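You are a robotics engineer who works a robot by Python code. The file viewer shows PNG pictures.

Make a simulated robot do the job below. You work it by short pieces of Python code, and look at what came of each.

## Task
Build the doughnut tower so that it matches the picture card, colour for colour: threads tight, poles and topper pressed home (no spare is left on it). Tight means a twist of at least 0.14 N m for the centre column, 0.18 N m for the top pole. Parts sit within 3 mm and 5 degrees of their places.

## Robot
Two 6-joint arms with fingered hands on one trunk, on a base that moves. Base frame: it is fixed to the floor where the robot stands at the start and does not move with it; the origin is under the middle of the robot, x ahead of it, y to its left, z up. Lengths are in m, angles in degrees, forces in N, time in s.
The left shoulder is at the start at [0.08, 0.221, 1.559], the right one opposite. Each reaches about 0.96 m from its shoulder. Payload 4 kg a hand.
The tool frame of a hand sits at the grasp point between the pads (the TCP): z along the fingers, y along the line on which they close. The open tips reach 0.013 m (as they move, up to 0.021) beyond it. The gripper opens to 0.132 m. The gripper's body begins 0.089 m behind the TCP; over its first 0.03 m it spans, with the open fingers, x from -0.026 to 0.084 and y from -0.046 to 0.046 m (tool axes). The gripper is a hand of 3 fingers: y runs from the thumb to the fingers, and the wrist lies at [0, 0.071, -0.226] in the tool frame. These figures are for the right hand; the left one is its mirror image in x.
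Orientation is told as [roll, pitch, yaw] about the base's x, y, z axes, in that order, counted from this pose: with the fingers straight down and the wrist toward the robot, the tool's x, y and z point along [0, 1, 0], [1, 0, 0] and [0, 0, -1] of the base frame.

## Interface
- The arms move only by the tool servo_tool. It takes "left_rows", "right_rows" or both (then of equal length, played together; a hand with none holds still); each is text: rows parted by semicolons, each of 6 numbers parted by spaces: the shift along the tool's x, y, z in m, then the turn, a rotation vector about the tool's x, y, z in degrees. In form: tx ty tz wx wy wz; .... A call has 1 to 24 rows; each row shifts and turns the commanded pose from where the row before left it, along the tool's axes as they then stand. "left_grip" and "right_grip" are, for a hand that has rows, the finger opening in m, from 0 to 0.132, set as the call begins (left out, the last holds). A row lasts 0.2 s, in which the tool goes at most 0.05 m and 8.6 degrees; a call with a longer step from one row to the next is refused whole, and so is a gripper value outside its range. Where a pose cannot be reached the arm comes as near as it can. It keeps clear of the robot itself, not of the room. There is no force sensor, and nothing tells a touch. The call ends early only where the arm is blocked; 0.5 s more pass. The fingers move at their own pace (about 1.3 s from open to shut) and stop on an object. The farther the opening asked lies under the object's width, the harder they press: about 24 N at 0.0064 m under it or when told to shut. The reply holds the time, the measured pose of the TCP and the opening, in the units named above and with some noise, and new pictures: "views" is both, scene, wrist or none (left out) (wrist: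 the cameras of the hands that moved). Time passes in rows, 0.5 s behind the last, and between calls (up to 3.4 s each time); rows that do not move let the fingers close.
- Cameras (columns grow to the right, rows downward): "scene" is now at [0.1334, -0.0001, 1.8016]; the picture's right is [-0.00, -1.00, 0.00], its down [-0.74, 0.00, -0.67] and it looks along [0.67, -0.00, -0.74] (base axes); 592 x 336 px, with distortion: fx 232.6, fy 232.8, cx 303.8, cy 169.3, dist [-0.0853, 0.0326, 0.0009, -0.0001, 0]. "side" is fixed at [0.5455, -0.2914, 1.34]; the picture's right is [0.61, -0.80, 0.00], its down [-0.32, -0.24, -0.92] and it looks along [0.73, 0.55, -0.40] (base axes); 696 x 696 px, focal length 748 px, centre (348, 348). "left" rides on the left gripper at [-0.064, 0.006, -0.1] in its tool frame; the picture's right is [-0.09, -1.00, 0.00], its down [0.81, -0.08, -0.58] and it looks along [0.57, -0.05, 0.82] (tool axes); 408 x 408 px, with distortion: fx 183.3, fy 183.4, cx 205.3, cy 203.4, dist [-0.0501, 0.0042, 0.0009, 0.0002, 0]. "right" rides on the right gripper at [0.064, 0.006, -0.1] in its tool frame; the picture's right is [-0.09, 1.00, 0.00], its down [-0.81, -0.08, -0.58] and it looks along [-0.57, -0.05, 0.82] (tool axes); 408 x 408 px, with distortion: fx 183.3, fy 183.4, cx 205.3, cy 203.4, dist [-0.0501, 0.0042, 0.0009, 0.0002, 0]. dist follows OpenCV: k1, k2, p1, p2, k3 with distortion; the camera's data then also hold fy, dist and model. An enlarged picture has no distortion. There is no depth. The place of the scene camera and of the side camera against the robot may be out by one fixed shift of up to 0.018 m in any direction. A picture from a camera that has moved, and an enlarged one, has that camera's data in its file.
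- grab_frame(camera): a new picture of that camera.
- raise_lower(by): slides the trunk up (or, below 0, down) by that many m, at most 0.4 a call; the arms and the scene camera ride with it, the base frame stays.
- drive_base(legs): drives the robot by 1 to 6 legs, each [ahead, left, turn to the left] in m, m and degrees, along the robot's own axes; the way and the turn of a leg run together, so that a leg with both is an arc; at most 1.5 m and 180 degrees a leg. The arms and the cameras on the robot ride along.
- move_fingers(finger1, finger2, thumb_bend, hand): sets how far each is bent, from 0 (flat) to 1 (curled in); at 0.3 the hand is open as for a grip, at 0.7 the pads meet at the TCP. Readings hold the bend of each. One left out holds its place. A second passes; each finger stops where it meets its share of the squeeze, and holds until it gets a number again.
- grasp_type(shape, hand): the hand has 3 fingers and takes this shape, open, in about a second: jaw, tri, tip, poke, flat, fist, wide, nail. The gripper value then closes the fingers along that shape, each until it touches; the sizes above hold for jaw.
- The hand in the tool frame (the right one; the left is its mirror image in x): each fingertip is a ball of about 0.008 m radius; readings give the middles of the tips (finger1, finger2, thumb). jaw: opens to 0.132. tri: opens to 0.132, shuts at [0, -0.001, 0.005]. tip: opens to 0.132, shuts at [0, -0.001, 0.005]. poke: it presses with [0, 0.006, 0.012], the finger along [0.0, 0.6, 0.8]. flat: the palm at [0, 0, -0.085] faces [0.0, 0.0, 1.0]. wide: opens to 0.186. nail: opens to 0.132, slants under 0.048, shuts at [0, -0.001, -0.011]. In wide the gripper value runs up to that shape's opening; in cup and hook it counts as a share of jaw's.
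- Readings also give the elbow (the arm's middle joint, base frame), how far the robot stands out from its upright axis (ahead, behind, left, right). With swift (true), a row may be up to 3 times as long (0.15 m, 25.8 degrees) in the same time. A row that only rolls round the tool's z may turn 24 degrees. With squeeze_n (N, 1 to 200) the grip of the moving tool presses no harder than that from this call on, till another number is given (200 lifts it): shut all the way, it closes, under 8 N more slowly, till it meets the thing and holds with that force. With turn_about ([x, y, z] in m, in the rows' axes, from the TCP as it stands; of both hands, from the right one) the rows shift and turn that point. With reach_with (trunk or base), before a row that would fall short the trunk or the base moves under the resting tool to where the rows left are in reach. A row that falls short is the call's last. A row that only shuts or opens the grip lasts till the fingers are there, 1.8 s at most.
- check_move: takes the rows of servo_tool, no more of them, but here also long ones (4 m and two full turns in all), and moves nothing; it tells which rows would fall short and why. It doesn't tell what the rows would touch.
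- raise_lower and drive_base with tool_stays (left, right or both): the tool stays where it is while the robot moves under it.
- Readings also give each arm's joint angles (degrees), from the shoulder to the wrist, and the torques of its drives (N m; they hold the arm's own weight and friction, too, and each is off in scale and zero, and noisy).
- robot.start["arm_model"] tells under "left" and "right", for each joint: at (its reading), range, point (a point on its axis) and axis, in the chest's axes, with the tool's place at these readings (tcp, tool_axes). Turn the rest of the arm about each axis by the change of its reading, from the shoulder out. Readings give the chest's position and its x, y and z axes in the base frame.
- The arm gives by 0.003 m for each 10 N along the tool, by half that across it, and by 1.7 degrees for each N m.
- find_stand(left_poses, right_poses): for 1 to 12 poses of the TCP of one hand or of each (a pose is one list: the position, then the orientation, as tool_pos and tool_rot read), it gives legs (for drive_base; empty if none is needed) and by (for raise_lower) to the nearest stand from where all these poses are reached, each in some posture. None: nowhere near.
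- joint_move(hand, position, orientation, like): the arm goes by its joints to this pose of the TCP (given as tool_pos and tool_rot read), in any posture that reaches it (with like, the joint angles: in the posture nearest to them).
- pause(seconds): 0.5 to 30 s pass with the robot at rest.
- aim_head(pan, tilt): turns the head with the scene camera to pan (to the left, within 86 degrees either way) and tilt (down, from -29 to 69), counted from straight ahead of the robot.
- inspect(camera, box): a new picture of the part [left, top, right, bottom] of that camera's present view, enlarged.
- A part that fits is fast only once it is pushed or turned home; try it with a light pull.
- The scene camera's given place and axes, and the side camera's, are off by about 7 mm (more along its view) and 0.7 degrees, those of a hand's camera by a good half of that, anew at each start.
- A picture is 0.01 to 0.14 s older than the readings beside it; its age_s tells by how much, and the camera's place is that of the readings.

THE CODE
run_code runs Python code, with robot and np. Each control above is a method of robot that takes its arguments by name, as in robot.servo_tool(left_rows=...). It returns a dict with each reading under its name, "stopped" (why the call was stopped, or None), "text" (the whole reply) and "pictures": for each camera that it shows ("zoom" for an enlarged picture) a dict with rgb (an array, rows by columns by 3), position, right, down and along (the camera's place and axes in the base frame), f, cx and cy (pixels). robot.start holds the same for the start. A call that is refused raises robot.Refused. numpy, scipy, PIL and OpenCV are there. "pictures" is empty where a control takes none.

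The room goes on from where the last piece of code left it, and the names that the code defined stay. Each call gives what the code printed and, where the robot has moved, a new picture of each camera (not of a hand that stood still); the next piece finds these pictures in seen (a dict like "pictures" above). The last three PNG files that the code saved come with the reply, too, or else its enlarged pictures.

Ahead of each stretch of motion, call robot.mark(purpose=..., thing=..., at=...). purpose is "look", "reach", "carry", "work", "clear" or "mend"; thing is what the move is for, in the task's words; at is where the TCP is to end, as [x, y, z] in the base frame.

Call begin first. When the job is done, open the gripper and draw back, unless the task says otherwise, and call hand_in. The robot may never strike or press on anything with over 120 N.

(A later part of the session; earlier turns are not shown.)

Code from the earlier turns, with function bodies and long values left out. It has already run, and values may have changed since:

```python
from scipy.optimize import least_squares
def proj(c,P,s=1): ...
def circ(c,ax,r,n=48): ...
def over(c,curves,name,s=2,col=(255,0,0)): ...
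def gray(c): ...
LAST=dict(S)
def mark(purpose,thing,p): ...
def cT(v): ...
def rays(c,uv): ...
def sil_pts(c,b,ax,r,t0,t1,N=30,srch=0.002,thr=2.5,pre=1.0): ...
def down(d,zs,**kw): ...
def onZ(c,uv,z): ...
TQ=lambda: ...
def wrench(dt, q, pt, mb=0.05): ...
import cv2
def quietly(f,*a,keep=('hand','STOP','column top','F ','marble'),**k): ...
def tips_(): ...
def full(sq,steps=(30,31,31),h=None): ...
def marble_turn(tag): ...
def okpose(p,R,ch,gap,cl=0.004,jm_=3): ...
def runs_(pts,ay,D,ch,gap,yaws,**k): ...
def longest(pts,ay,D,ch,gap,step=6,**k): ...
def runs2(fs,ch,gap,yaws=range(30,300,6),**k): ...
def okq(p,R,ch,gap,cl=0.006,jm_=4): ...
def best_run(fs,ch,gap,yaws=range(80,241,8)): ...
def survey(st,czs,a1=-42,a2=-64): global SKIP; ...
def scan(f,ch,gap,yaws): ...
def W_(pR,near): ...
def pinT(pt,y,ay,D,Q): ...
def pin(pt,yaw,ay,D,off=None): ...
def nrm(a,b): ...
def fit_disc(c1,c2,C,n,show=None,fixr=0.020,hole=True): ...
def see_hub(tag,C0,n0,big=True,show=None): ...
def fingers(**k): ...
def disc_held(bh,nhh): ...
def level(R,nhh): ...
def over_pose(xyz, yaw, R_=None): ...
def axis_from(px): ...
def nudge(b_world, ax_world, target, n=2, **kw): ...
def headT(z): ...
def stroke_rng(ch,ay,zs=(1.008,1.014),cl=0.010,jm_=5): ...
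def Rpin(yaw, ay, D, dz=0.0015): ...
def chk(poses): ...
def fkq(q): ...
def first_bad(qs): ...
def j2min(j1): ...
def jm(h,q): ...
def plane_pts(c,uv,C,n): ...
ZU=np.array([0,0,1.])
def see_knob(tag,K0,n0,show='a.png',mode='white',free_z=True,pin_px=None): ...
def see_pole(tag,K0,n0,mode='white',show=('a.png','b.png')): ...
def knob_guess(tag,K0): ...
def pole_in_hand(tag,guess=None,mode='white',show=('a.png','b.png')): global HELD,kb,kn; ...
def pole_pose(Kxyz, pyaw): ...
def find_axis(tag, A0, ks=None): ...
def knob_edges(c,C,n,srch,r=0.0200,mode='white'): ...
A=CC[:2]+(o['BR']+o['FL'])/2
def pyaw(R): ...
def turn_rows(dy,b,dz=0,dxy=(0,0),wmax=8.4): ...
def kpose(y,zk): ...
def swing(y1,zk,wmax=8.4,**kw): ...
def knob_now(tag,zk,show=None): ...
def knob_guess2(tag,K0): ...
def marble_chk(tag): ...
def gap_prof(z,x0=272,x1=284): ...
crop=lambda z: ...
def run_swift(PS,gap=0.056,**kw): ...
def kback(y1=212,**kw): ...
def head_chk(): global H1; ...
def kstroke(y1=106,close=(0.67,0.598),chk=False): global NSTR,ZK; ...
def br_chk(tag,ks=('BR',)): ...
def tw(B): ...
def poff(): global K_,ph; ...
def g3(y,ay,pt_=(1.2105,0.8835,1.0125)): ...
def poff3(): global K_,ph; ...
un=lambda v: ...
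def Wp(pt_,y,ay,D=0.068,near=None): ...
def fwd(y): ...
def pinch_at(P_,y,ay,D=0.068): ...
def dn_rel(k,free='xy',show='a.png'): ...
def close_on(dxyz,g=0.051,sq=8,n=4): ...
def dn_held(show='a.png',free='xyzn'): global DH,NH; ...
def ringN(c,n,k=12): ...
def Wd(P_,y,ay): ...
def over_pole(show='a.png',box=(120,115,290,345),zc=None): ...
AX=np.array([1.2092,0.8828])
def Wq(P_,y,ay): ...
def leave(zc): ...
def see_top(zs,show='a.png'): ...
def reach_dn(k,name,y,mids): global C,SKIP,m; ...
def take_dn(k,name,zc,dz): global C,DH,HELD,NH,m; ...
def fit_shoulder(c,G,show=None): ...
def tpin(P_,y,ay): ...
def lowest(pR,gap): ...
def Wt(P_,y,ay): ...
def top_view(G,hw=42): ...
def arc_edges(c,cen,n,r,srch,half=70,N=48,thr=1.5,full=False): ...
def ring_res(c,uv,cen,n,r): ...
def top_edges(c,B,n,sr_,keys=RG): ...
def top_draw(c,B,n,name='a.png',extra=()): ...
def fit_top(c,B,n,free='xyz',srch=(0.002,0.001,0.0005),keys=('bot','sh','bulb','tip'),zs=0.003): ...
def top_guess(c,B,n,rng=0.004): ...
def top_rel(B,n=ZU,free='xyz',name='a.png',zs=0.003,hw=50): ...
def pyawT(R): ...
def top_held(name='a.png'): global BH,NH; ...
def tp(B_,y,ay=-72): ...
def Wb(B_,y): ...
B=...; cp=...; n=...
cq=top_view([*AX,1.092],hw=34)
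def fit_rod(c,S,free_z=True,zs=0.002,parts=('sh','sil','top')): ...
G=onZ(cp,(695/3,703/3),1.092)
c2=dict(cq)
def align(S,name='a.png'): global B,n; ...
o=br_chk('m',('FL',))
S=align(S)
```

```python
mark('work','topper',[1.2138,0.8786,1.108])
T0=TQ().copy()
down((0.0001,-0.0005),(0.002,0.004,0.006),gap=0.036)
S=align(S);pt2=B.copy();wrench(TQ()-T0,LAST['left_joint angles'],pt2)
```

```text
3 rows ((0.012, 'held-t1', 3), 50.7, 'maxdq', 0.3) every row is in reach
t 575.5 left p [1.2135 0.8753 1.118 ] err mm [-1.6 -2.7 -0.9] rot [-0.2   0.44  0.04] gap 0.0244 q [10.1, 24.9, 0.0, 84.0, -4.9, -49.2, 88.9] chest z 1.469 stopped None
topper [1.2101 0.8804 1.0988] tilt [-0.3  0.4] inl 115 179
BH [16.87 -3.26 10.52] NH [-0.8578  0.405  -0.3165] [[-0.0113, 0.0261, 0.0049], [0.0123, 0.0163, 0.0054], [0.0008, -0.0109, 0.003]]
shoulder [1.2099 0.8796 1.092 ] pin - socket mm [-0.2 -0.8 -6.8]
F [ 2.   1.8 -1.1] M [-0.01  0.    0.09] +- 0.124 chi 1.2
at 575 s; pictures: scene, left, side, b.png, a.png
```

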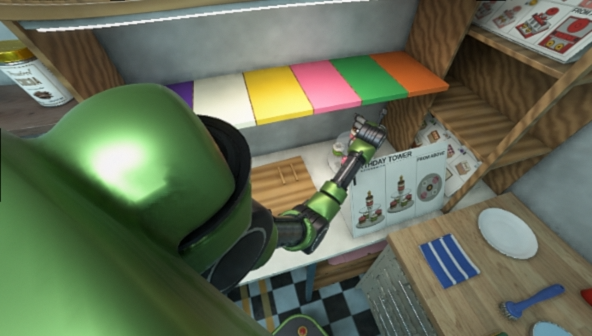

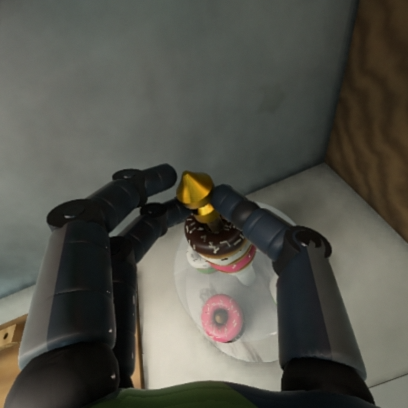

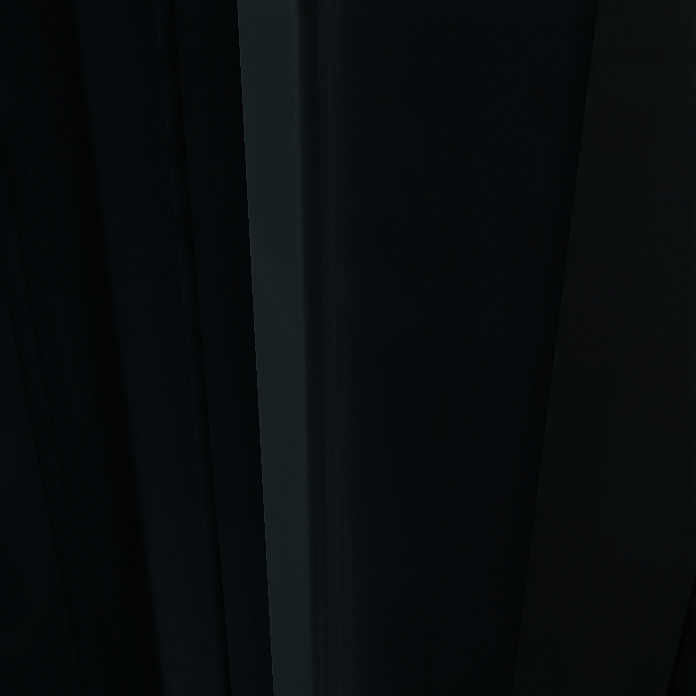

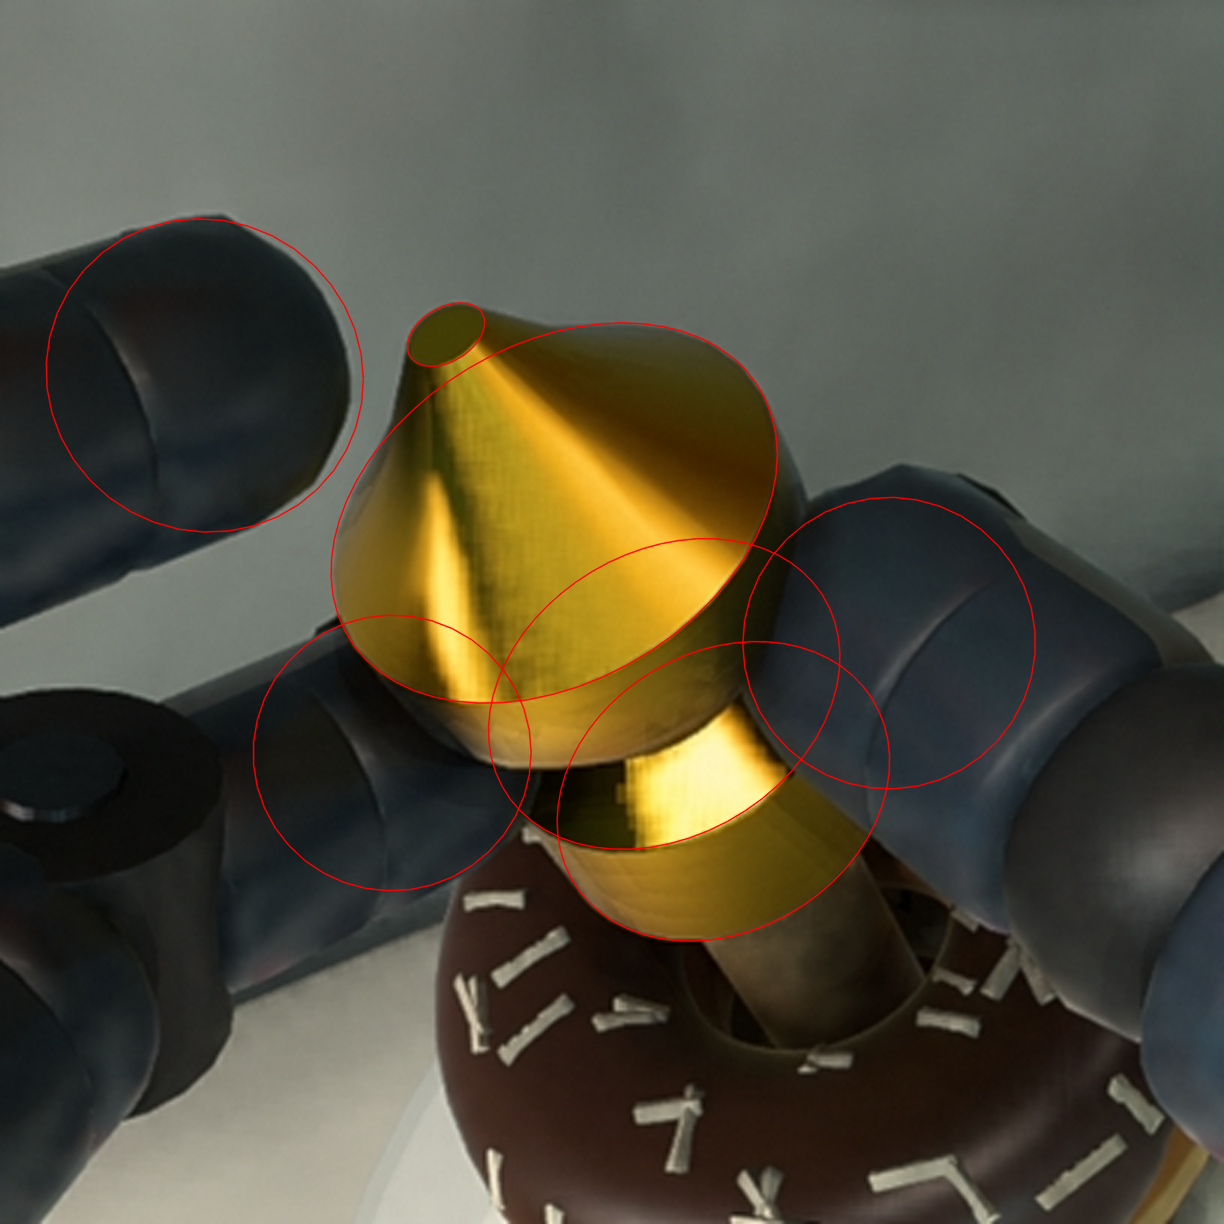

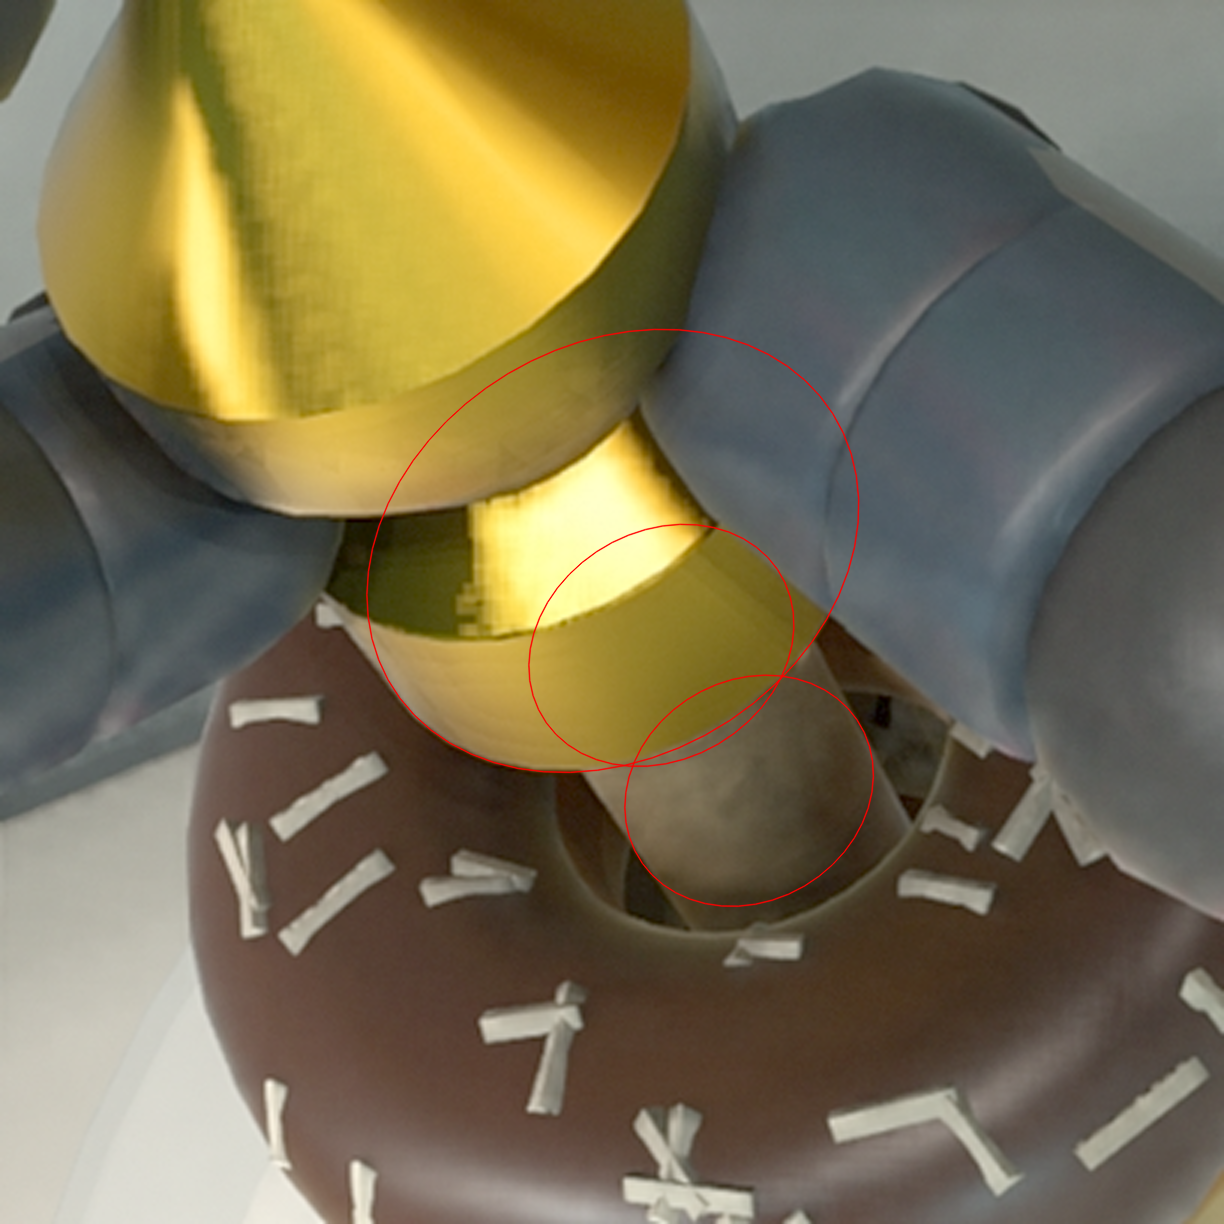

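```python
S_ref=np.array([1.2102,0.8819,1.092]);Pc=onZ(cq,(600/3,1040/3),1.086)
gu,gv=np.meshgrid(np.arange(-0.016,0.016,0.00015),np.arange(-0.006,0.006,0.00015));f0=fwd(168);r0=np.array([f0[1],-f0[0],0])
PG=(Pc+gu[...,None]*r0+gv[...,None]*f0).reshape(-1,3)-S_ref
def samp(c,P_):
    uv=(proj(c,P_)-0.5).astype(np.float32).reshape(gu.shape+(2,));return cv2.remap(cv2.GaussianBlur(gray(c).astype(np.float32),(0,0),0.8),uv[...,0],uv[...,1],cv2.INTER_LINEAR)
REF=samp(cq,PG+S_ref);REF=(REF-REF.mean())/REF.std()
def gap_now(B_,c=None):
    c=c or top_view(np.r_[B_[:2],1.090],hw=38);best_=(-9,)
    for st,hs,ls in((0.0003,np.arange(-0.003,0.015,0.0003),np.arange(-0.002,0.002,0.0003)),(0.00005,None,None)):
        if hs is None: hs=best_[1]+np.arange(-0.0003,0.00031,st);ls=best_[2]+np.arange(-0.0003,0.00031,st)
        for h in hs:
            for l in ls:
                a=samp(c,PG+B_-[0,0,h]+l*r0);sc=((a-a.mean())/a.std()*REF).mean()
                if sc>best_[0]: best_=(sc,h,l)
    print('gap over shoulder %.2f mm, lateral %.2f, ncc %.2f'%(best_[1]*1000,best_[2]*1000,best_[0]));return best_[1]
def press_state():
    global B,n
    B,n=quietly(top_held,'b.png',keep=('topper','BH'));h=gap_now(B);wrench(TQ()-T0,LAST['left_joint angles'],B);return h
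h=gap_now(B)
down((-0.0003,-0.0003),(0.002,0.0045,0.007),gap=0.036,cl=0.002)
h=press_state()
```

```text
gap over shoulder 6.90 mm, lateral -0.15, ncc 0.95
3 rows ((0.005, 'held-t1', 3), 50.5, 'maxdq', 0.4) every row is in reach
t 576.5 left p [1.2129 0.8764 1.1116] err mm [-1.9 -1.2 -0.3] rot [-0.11  0.41  0.  ] gap 0.0243 q [10.1, 24.6, 0.0, 83.4, -4.9, -48.2, 88.9] chest z 1.469 stopped None
topper [1.2095 0.882  1.0925] tilt [-0.8 -0.5] inl 124 178
BH [16.72 -3.18 10.93] NH [-0.8505  0.4082 -0.3318] [[-0.0113, 0.0261, 0.0049], [0.0123, 0.0163, 0.0054], [0.0008, -0.0109, 0.003]]
gap over shoulder 1.50 mm, lateral -0.05, ncc 0.93
F [ 1.3  2.8 -4.5] M [ 0.   -0.01  0.02] +- 0.125 chi 0.6
at 576 s; pictures: scene, left, side, b.png
```

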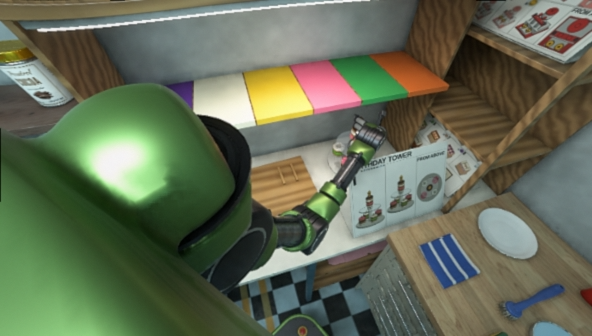

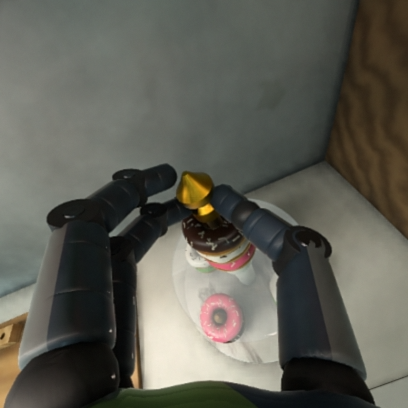

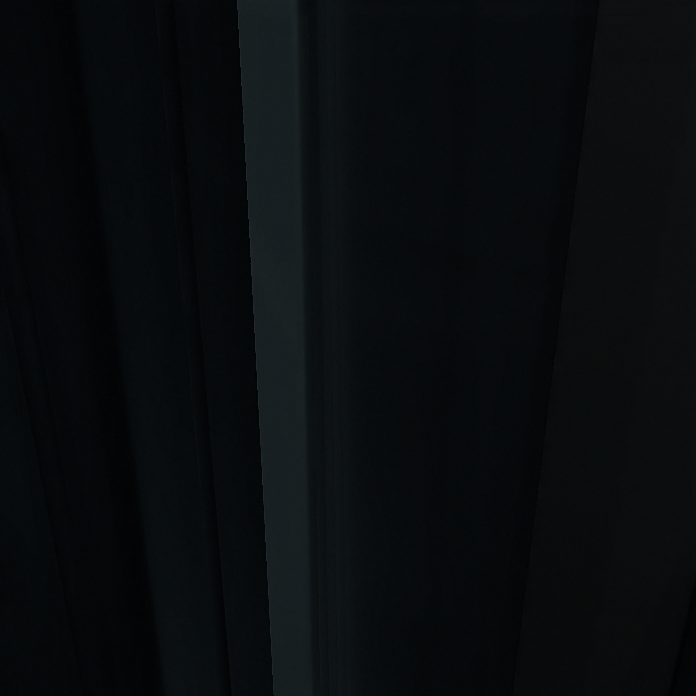

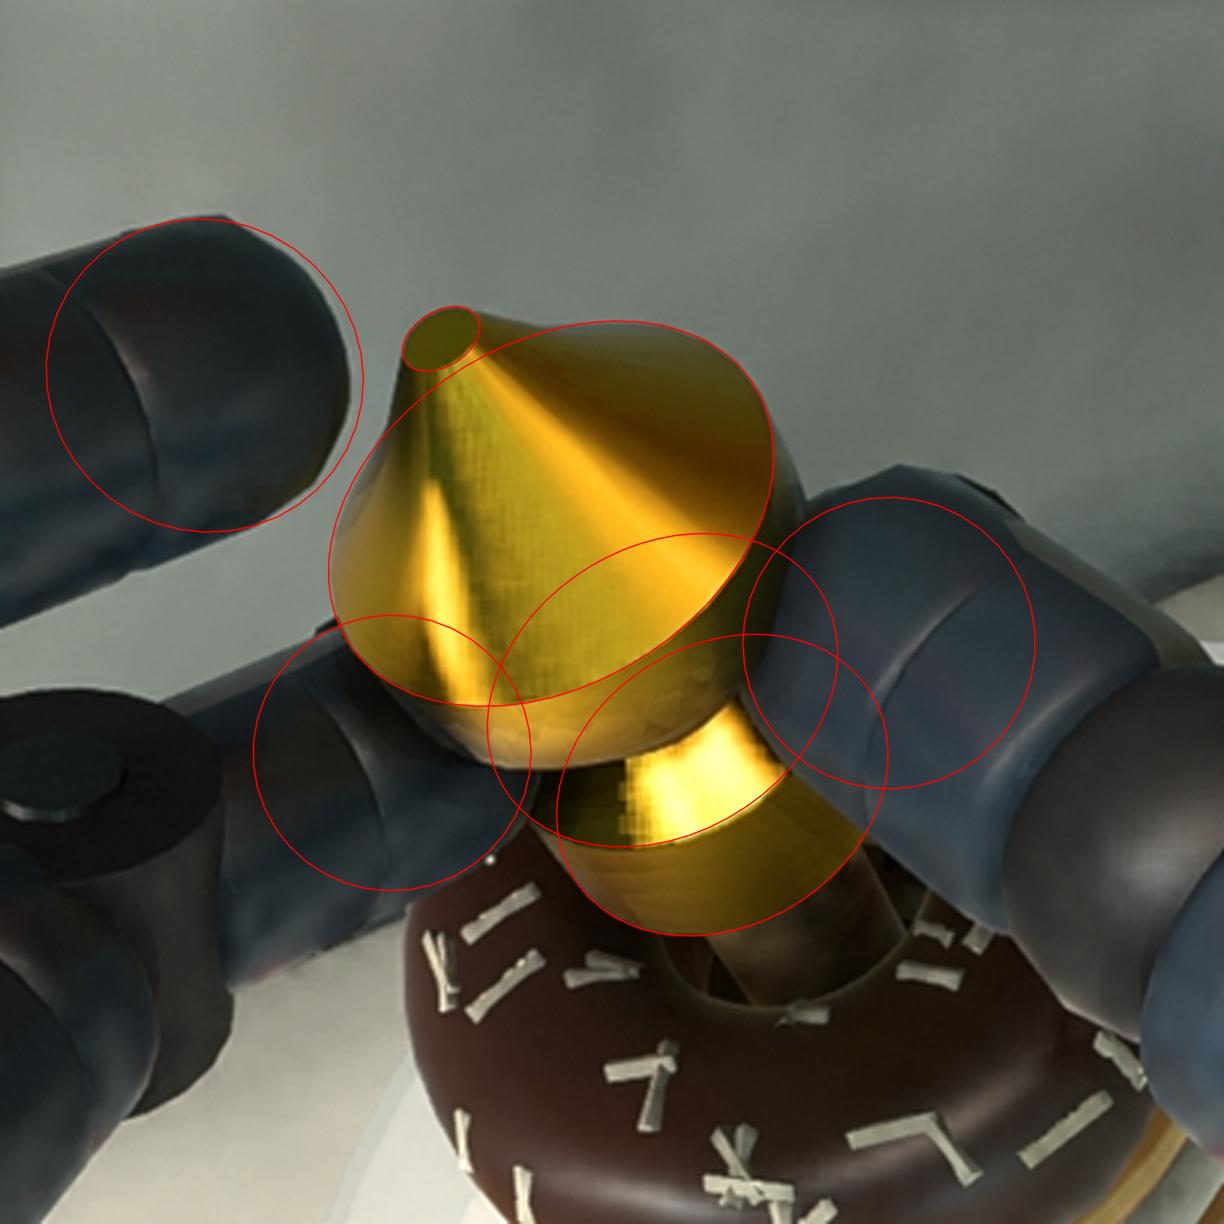

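```python
SKIP={'colstud','toppole','t1'}
down((-0.0002,-0.0007),(0.0015,0.0033,0.005),gap=0.036,cl=0.002)
h=press_state()
```

```text
3 rows ((0.0205, 'fore2-card', 3), 50.1, 'maxdq', 0.3) every row is in reach
t 577.3 left p [1.2108 0.8765 1.1103] err mm [-3.7 -0.4  3.4] rot [0.24 0.3  0.14] gap 0.024 q [10.1, 24.4, 0.0, 83.1, -5.2, -47.5, 88.9] chest z 1.47 stopped None
topper [1.2071 0.8825 1.0916] tilt [-0.2 -0.6] inl 122 179
BH [16.46 -2.6  10.95] NH [-0.8574  0.3987 -0.3255] [[-0.0113, 0.0261, 0.0049], [0.0124, 0.0159, 0.0071], [0.0, -0.0109, 0.0028]]
gap over shoulder 0.05 mm, lateral 0.55, ncc 0.92
F [  0.9   1.6 -10.2] M [-0.   -0.    0.34] +- 0.128 chi 0.3
at 577 s; pictures: scene, side, b.png
```

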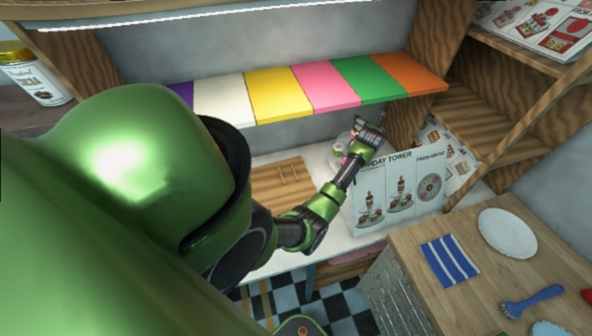

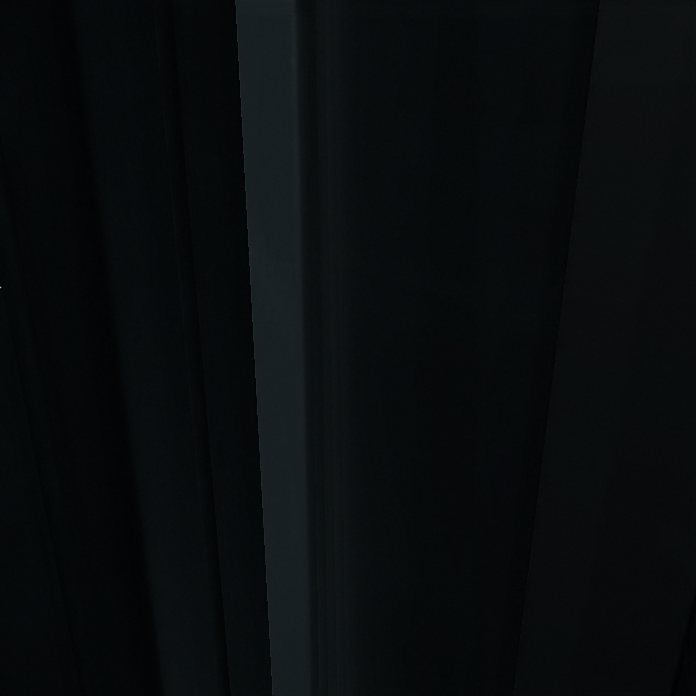

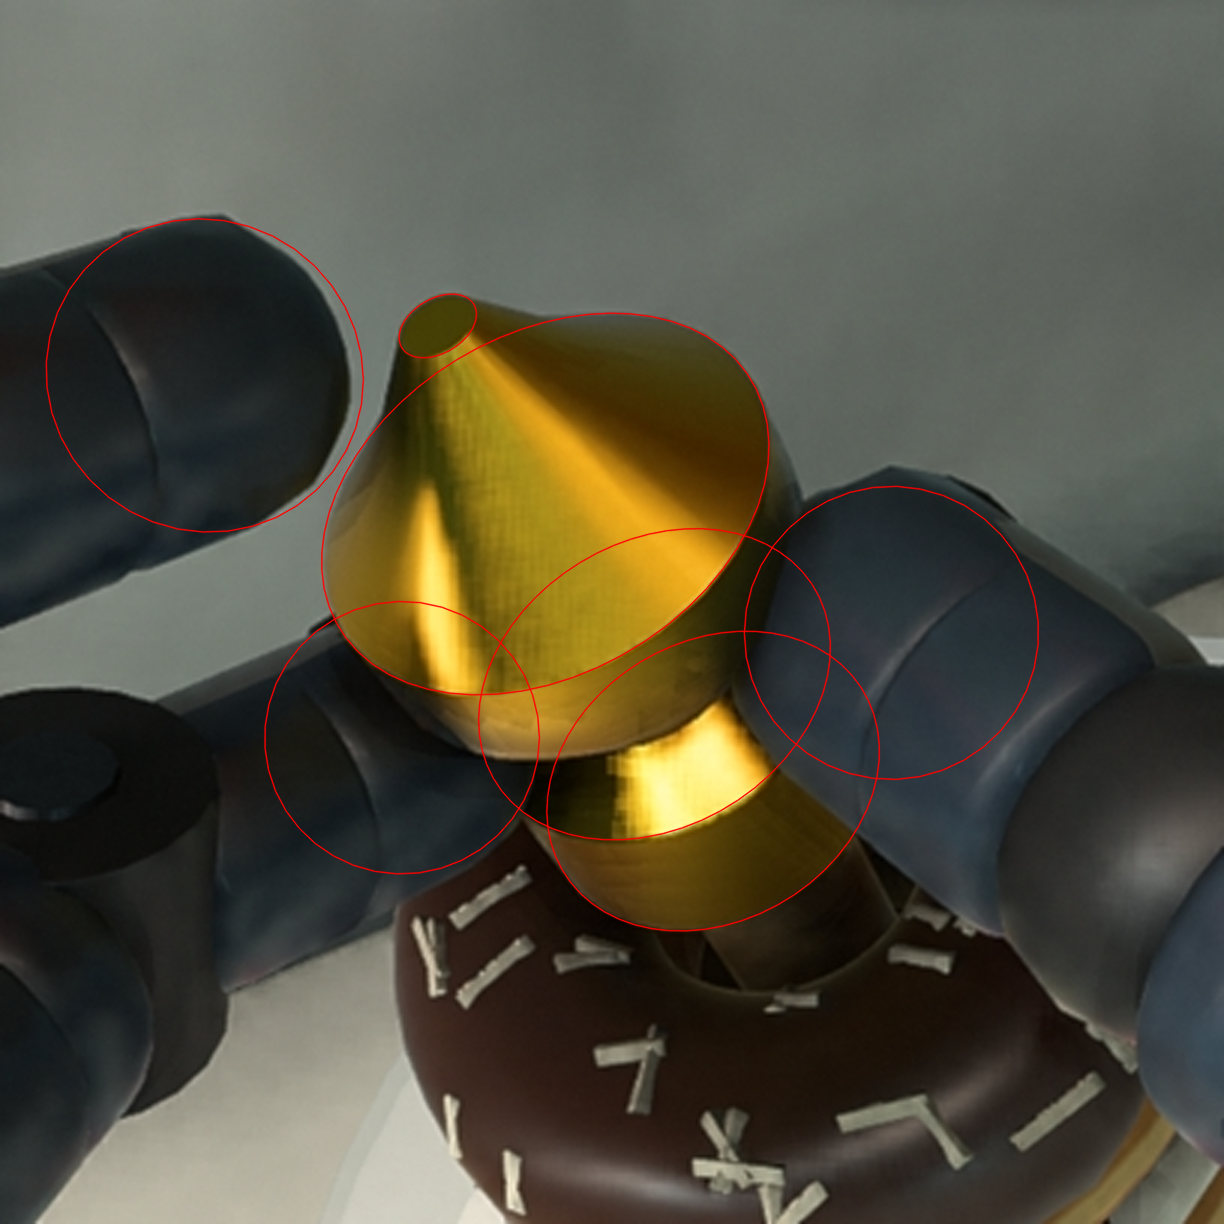

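```python
down((0.0,-0.0002),(0.0015,0.003),gap=0.036,cl=0.002)
h=press_state()
c=top_view(np.r_[B[:2],1.095],hw=75);c2=dict(c);c2['rgb']=(255*(c['rgb']/255.)**0.6).astype(np.uint8);over(c2,[circ(B,n,0.0108,60)],'a.png',2.5)
```

```text
2 rows ((0.0184, 'fore2-card', 2), 50.4, 'maxdq', 0.2) every row is in reach
t 578.1 left p [1.2135 0.8748 1.1103] err mm [-1.1 -2.   6.3] rot [ 0.56  0.1  -0.02] gap 0.0229 q [10.0, 24.4, 0.0, 82.7, -5.4, -46.8, 89.0] chest z 1.469 stopped None
topper [1.2092 0.8811 1.0926] tilt [-0.4 -0.8] inl 124 178
BH [15.92 -1.58 10.79] NH [-0.8577  0.3993 -0.324 ] [[-0.0113, 0.0261, 0.0049], [0.0121, 0.0167, 0.0068], [0.0002, -0.0095, 0.0032]]
gap over shoulder 0.15 mm, lateral 0.50, ncc 0.91
F [  1.1   1.1 -13.8] M [-0.02 -0.06  0.18] +- 0.131 chi 3.8
at 578 s; pictures: scene, side, b.png, a.png
```

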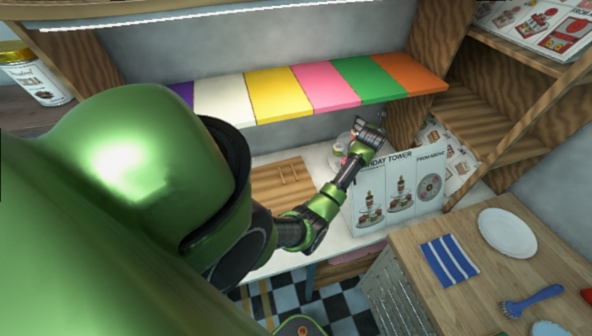

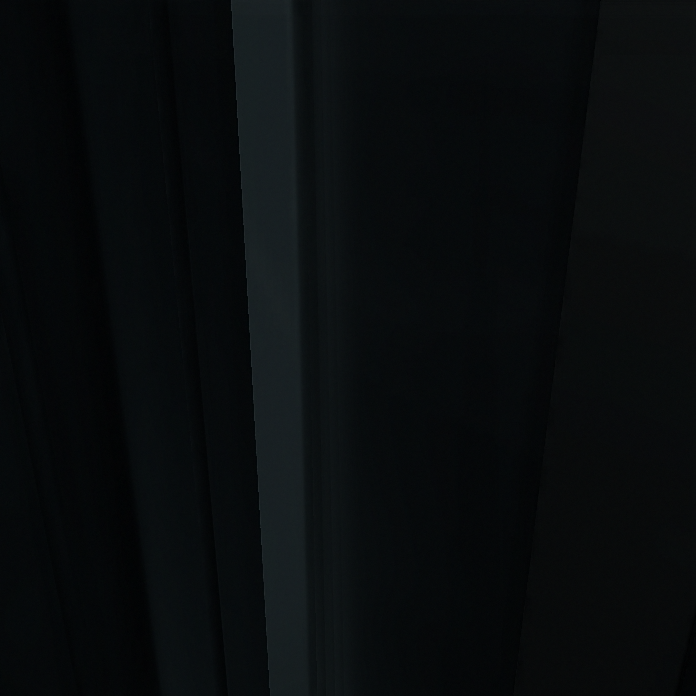

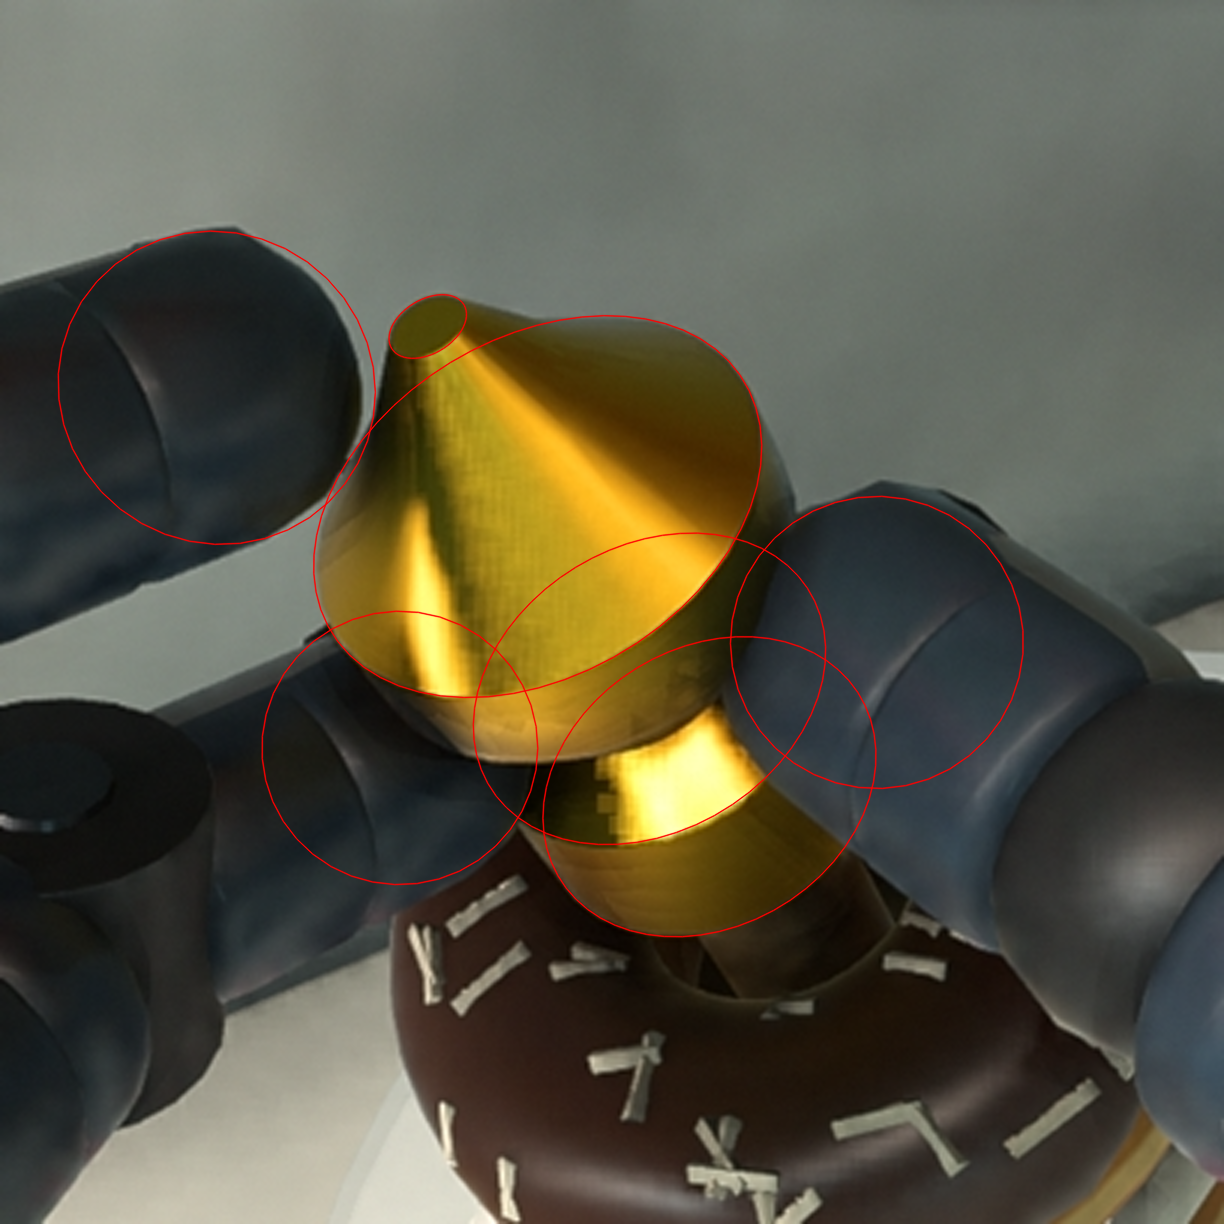

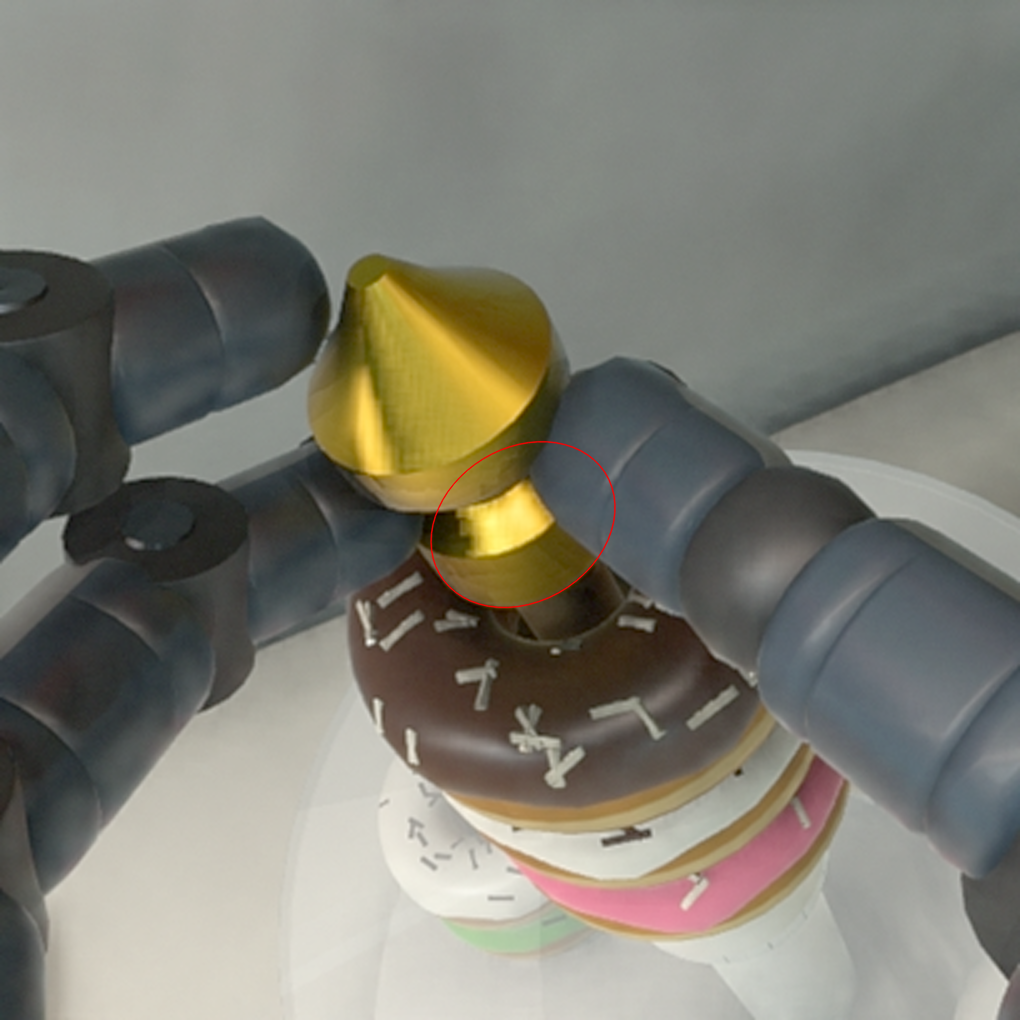

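```python
down((0.0,0.0006),(-0.003,-0.0065,-0.009,-0.0105),gap=0.036,cl=0.002)
h=press_state()
```

```text
4 rows ((0.0207, 'fore2-card', 1), 50.5, 'maxdq', 0.5) every row is in reach
t 579.1 left p [1.2121 0.8752 1.1121] err mm [-2.5 -2.1 -2.4] rot [-0.26  0.25 -0.06] gap 0.0233 q [10.1, 24.4, 0.0, 83.7, -4.7, -48.3, 88.9] chest z 1.468 stopped None
topper [1.2081 0.8812 1.0936] tilt [-0.3 -0.4] inl 125 175
BH [16.39 -2.2  11.06] NH [-0.8556  0.3981 -0.3309] [[-0.0113, 0.0261, 0.0049], [0.0112, 0.0161, 0.0069], [0.0004, -0.0101, 0.0042]]
gap over shoulder -0.05 mm, lateral 0.50, ncc 0.91
F [-0.6  2.6  0.1] M [-0.06 -0.05 -0.05] +- 0.127 chi 4.3
at 579 s; pictures: scene, side, b.png
```

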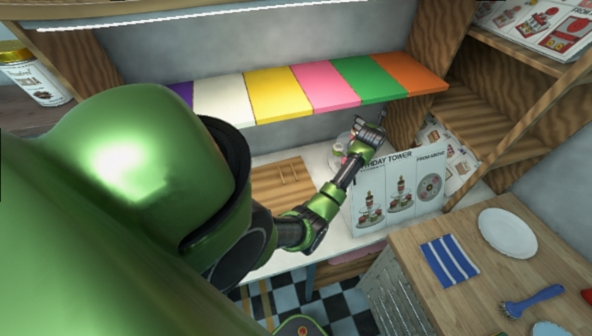

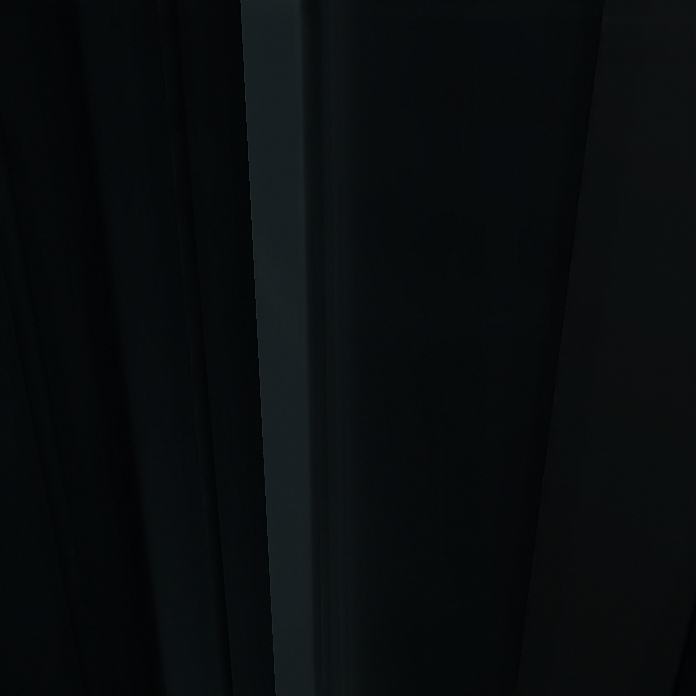

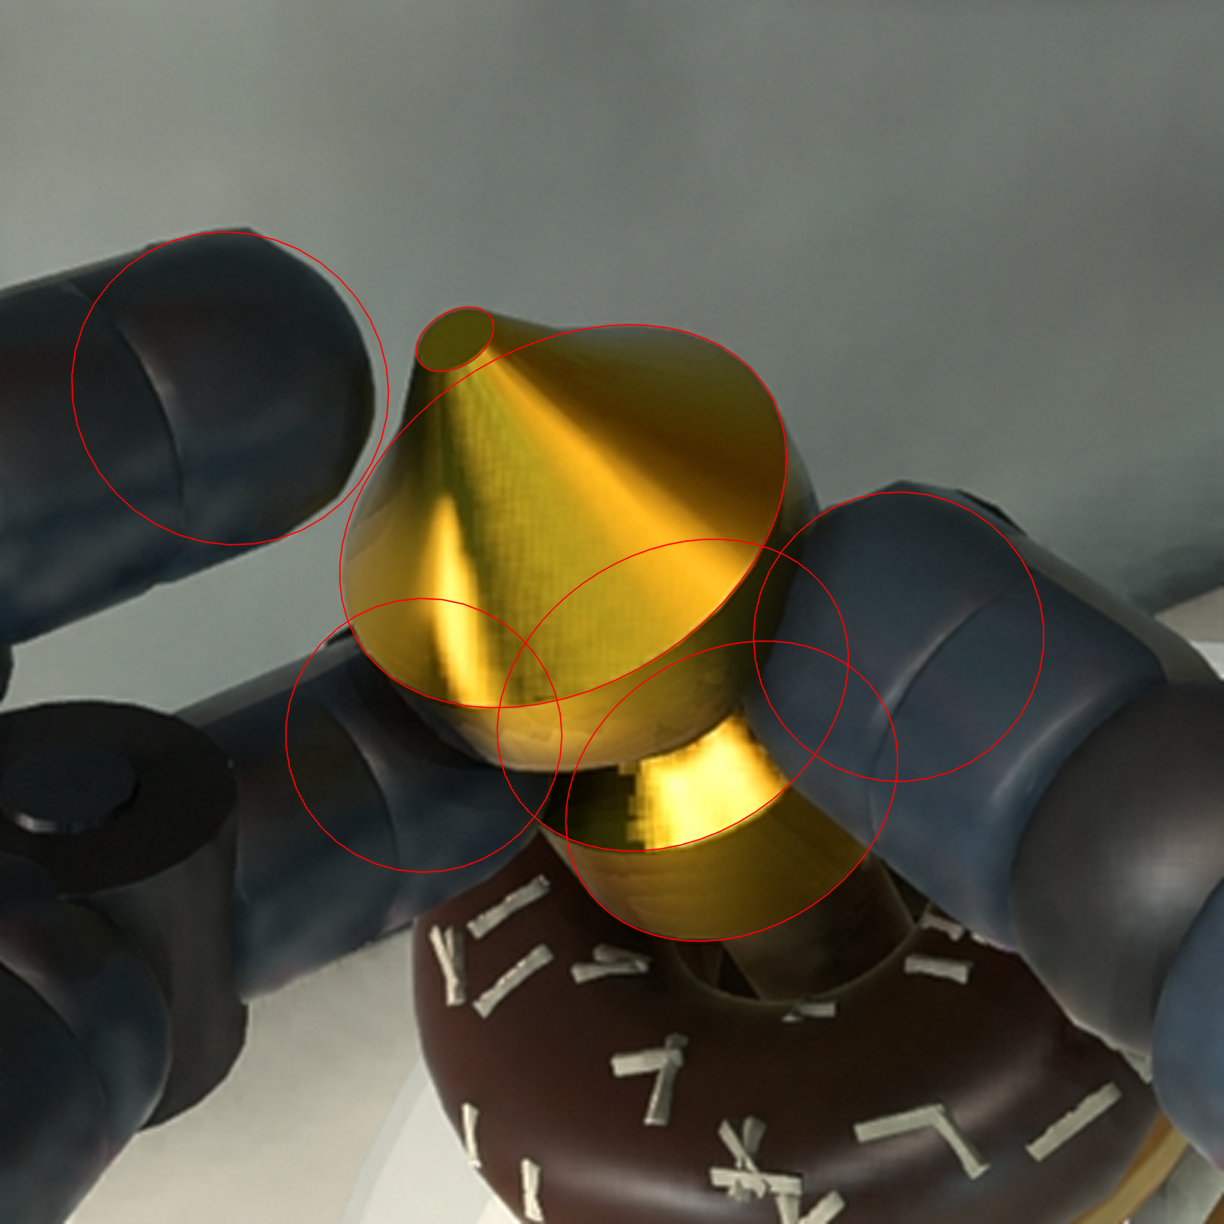

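```python
down((0.0,-0.0003),(-0.0013,-0.0025),gap=0.036,cl=0.002)
h=press_state()
```

```text
2 rows ((0.0278, 'fore2-card', 1), 50.5, 'maxdq', 0.2) every row is in reach
t 579.9 left p [1.2126 0.8753 1.1163] err mm [-2.  -1.7 -0.7] rot [-0.14  0.    0.06] gap 0.0237 q [10.1, 24.5, 0.0, 84.2, -4.7, -48.7, 88.9] chest z 1.468 stopped None
topper [1.2095 0.8814 1.0975] tilt [-1.7 -0.2] inl 117 170
BH [16.21 -3.07 11.26] NH [-0.8473  0.4173 -0.3286] [[-0.0113, 0.0261, 0.0049], [0.0112, 0.0161, 0.0069], [0.0004, -0.0101, 0.0042]]
gap over shoulder 5.80 mm, lateral 0.40, ncc 0.95
F [ 1.8  2.3 -1.4] M [-0.01  0.02  0.16] +- 0.127 chi 1.9
at 580 s; pictures: scene, left, side, b.png
```

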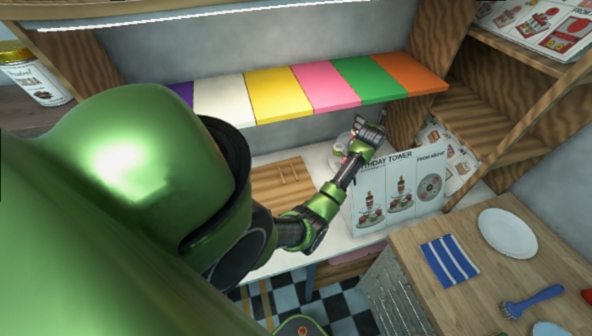

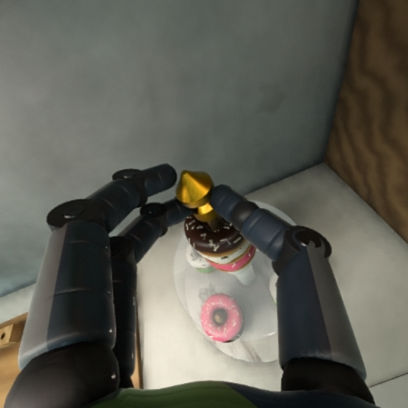

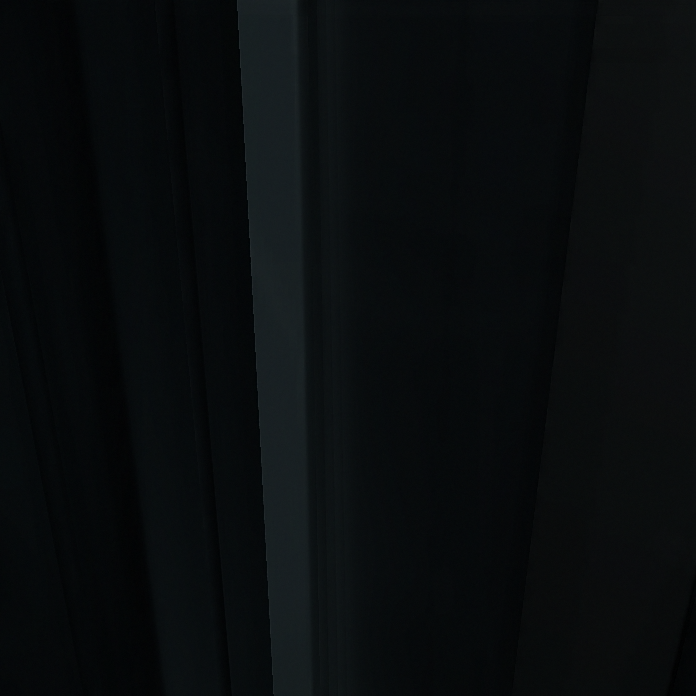

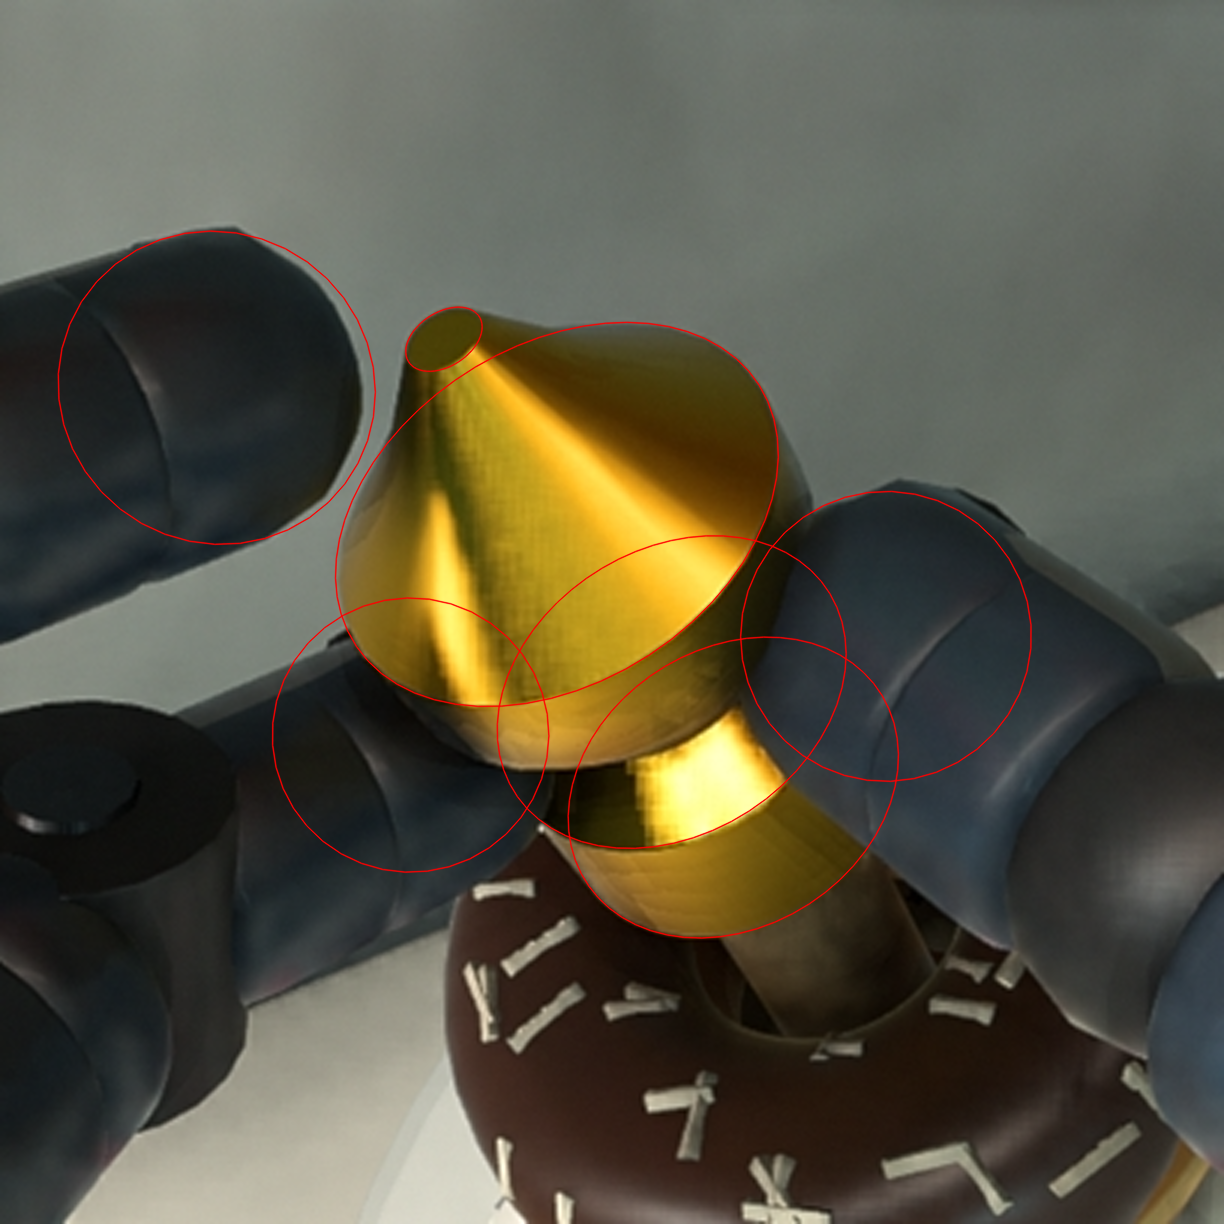

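```python
mark('mend','topper',[1.2138,0.8772,1.125])
down((0.0,0.0),(-0.002,-0.005,-0.008),gap=0.036,cl=0.002)
S=align([1.2095,0.8815,1.092]);h=gap_now(B);T1=TQ().copy();print(T1,T0)
```

```text
3 rows ((0.0306, 'fore2-card', 1), 50.7, 'maxdq', 0.4) every row is in reach
t 580.9 left p [1.2128 0.8761 1.1241] err mm [-1.8 -0.9 -0.8] rot [-0.23  0.03  0.1 ] gap 0.0237 q [10.1, 24.9, 0.0, 85.0, -4.6, -49.8, 88.8] chest z 1.47 stopped None
topper [1.2097 0.8821 1.1053] tilt [-1.8 -0.1] inl 126 176
BH [16.21 -3.06 11.23] NH [-0.8468  0.4188 -0.3279] [[-0.0113, 0.0261, 0.0049], [0.0112, 0.0161, 0.0069], [0.0004, -0.0101, 0.0042]]
shoulder [1.2089 0.8827 1.092 ] pin - socket mm [ -0.8   0.6 -13.3]
gap over shoulder 13.15 mm, lateral -0.90, ncc 0.97
[-0.04 19.89  1.    8.83 -0.39  0.71 -0.33] [-0.57 18.89  0.89  9.1  -0.49  0.84 -0.3 ]
at 581 s; pictures: scene, left, side, b.png, a.png
```

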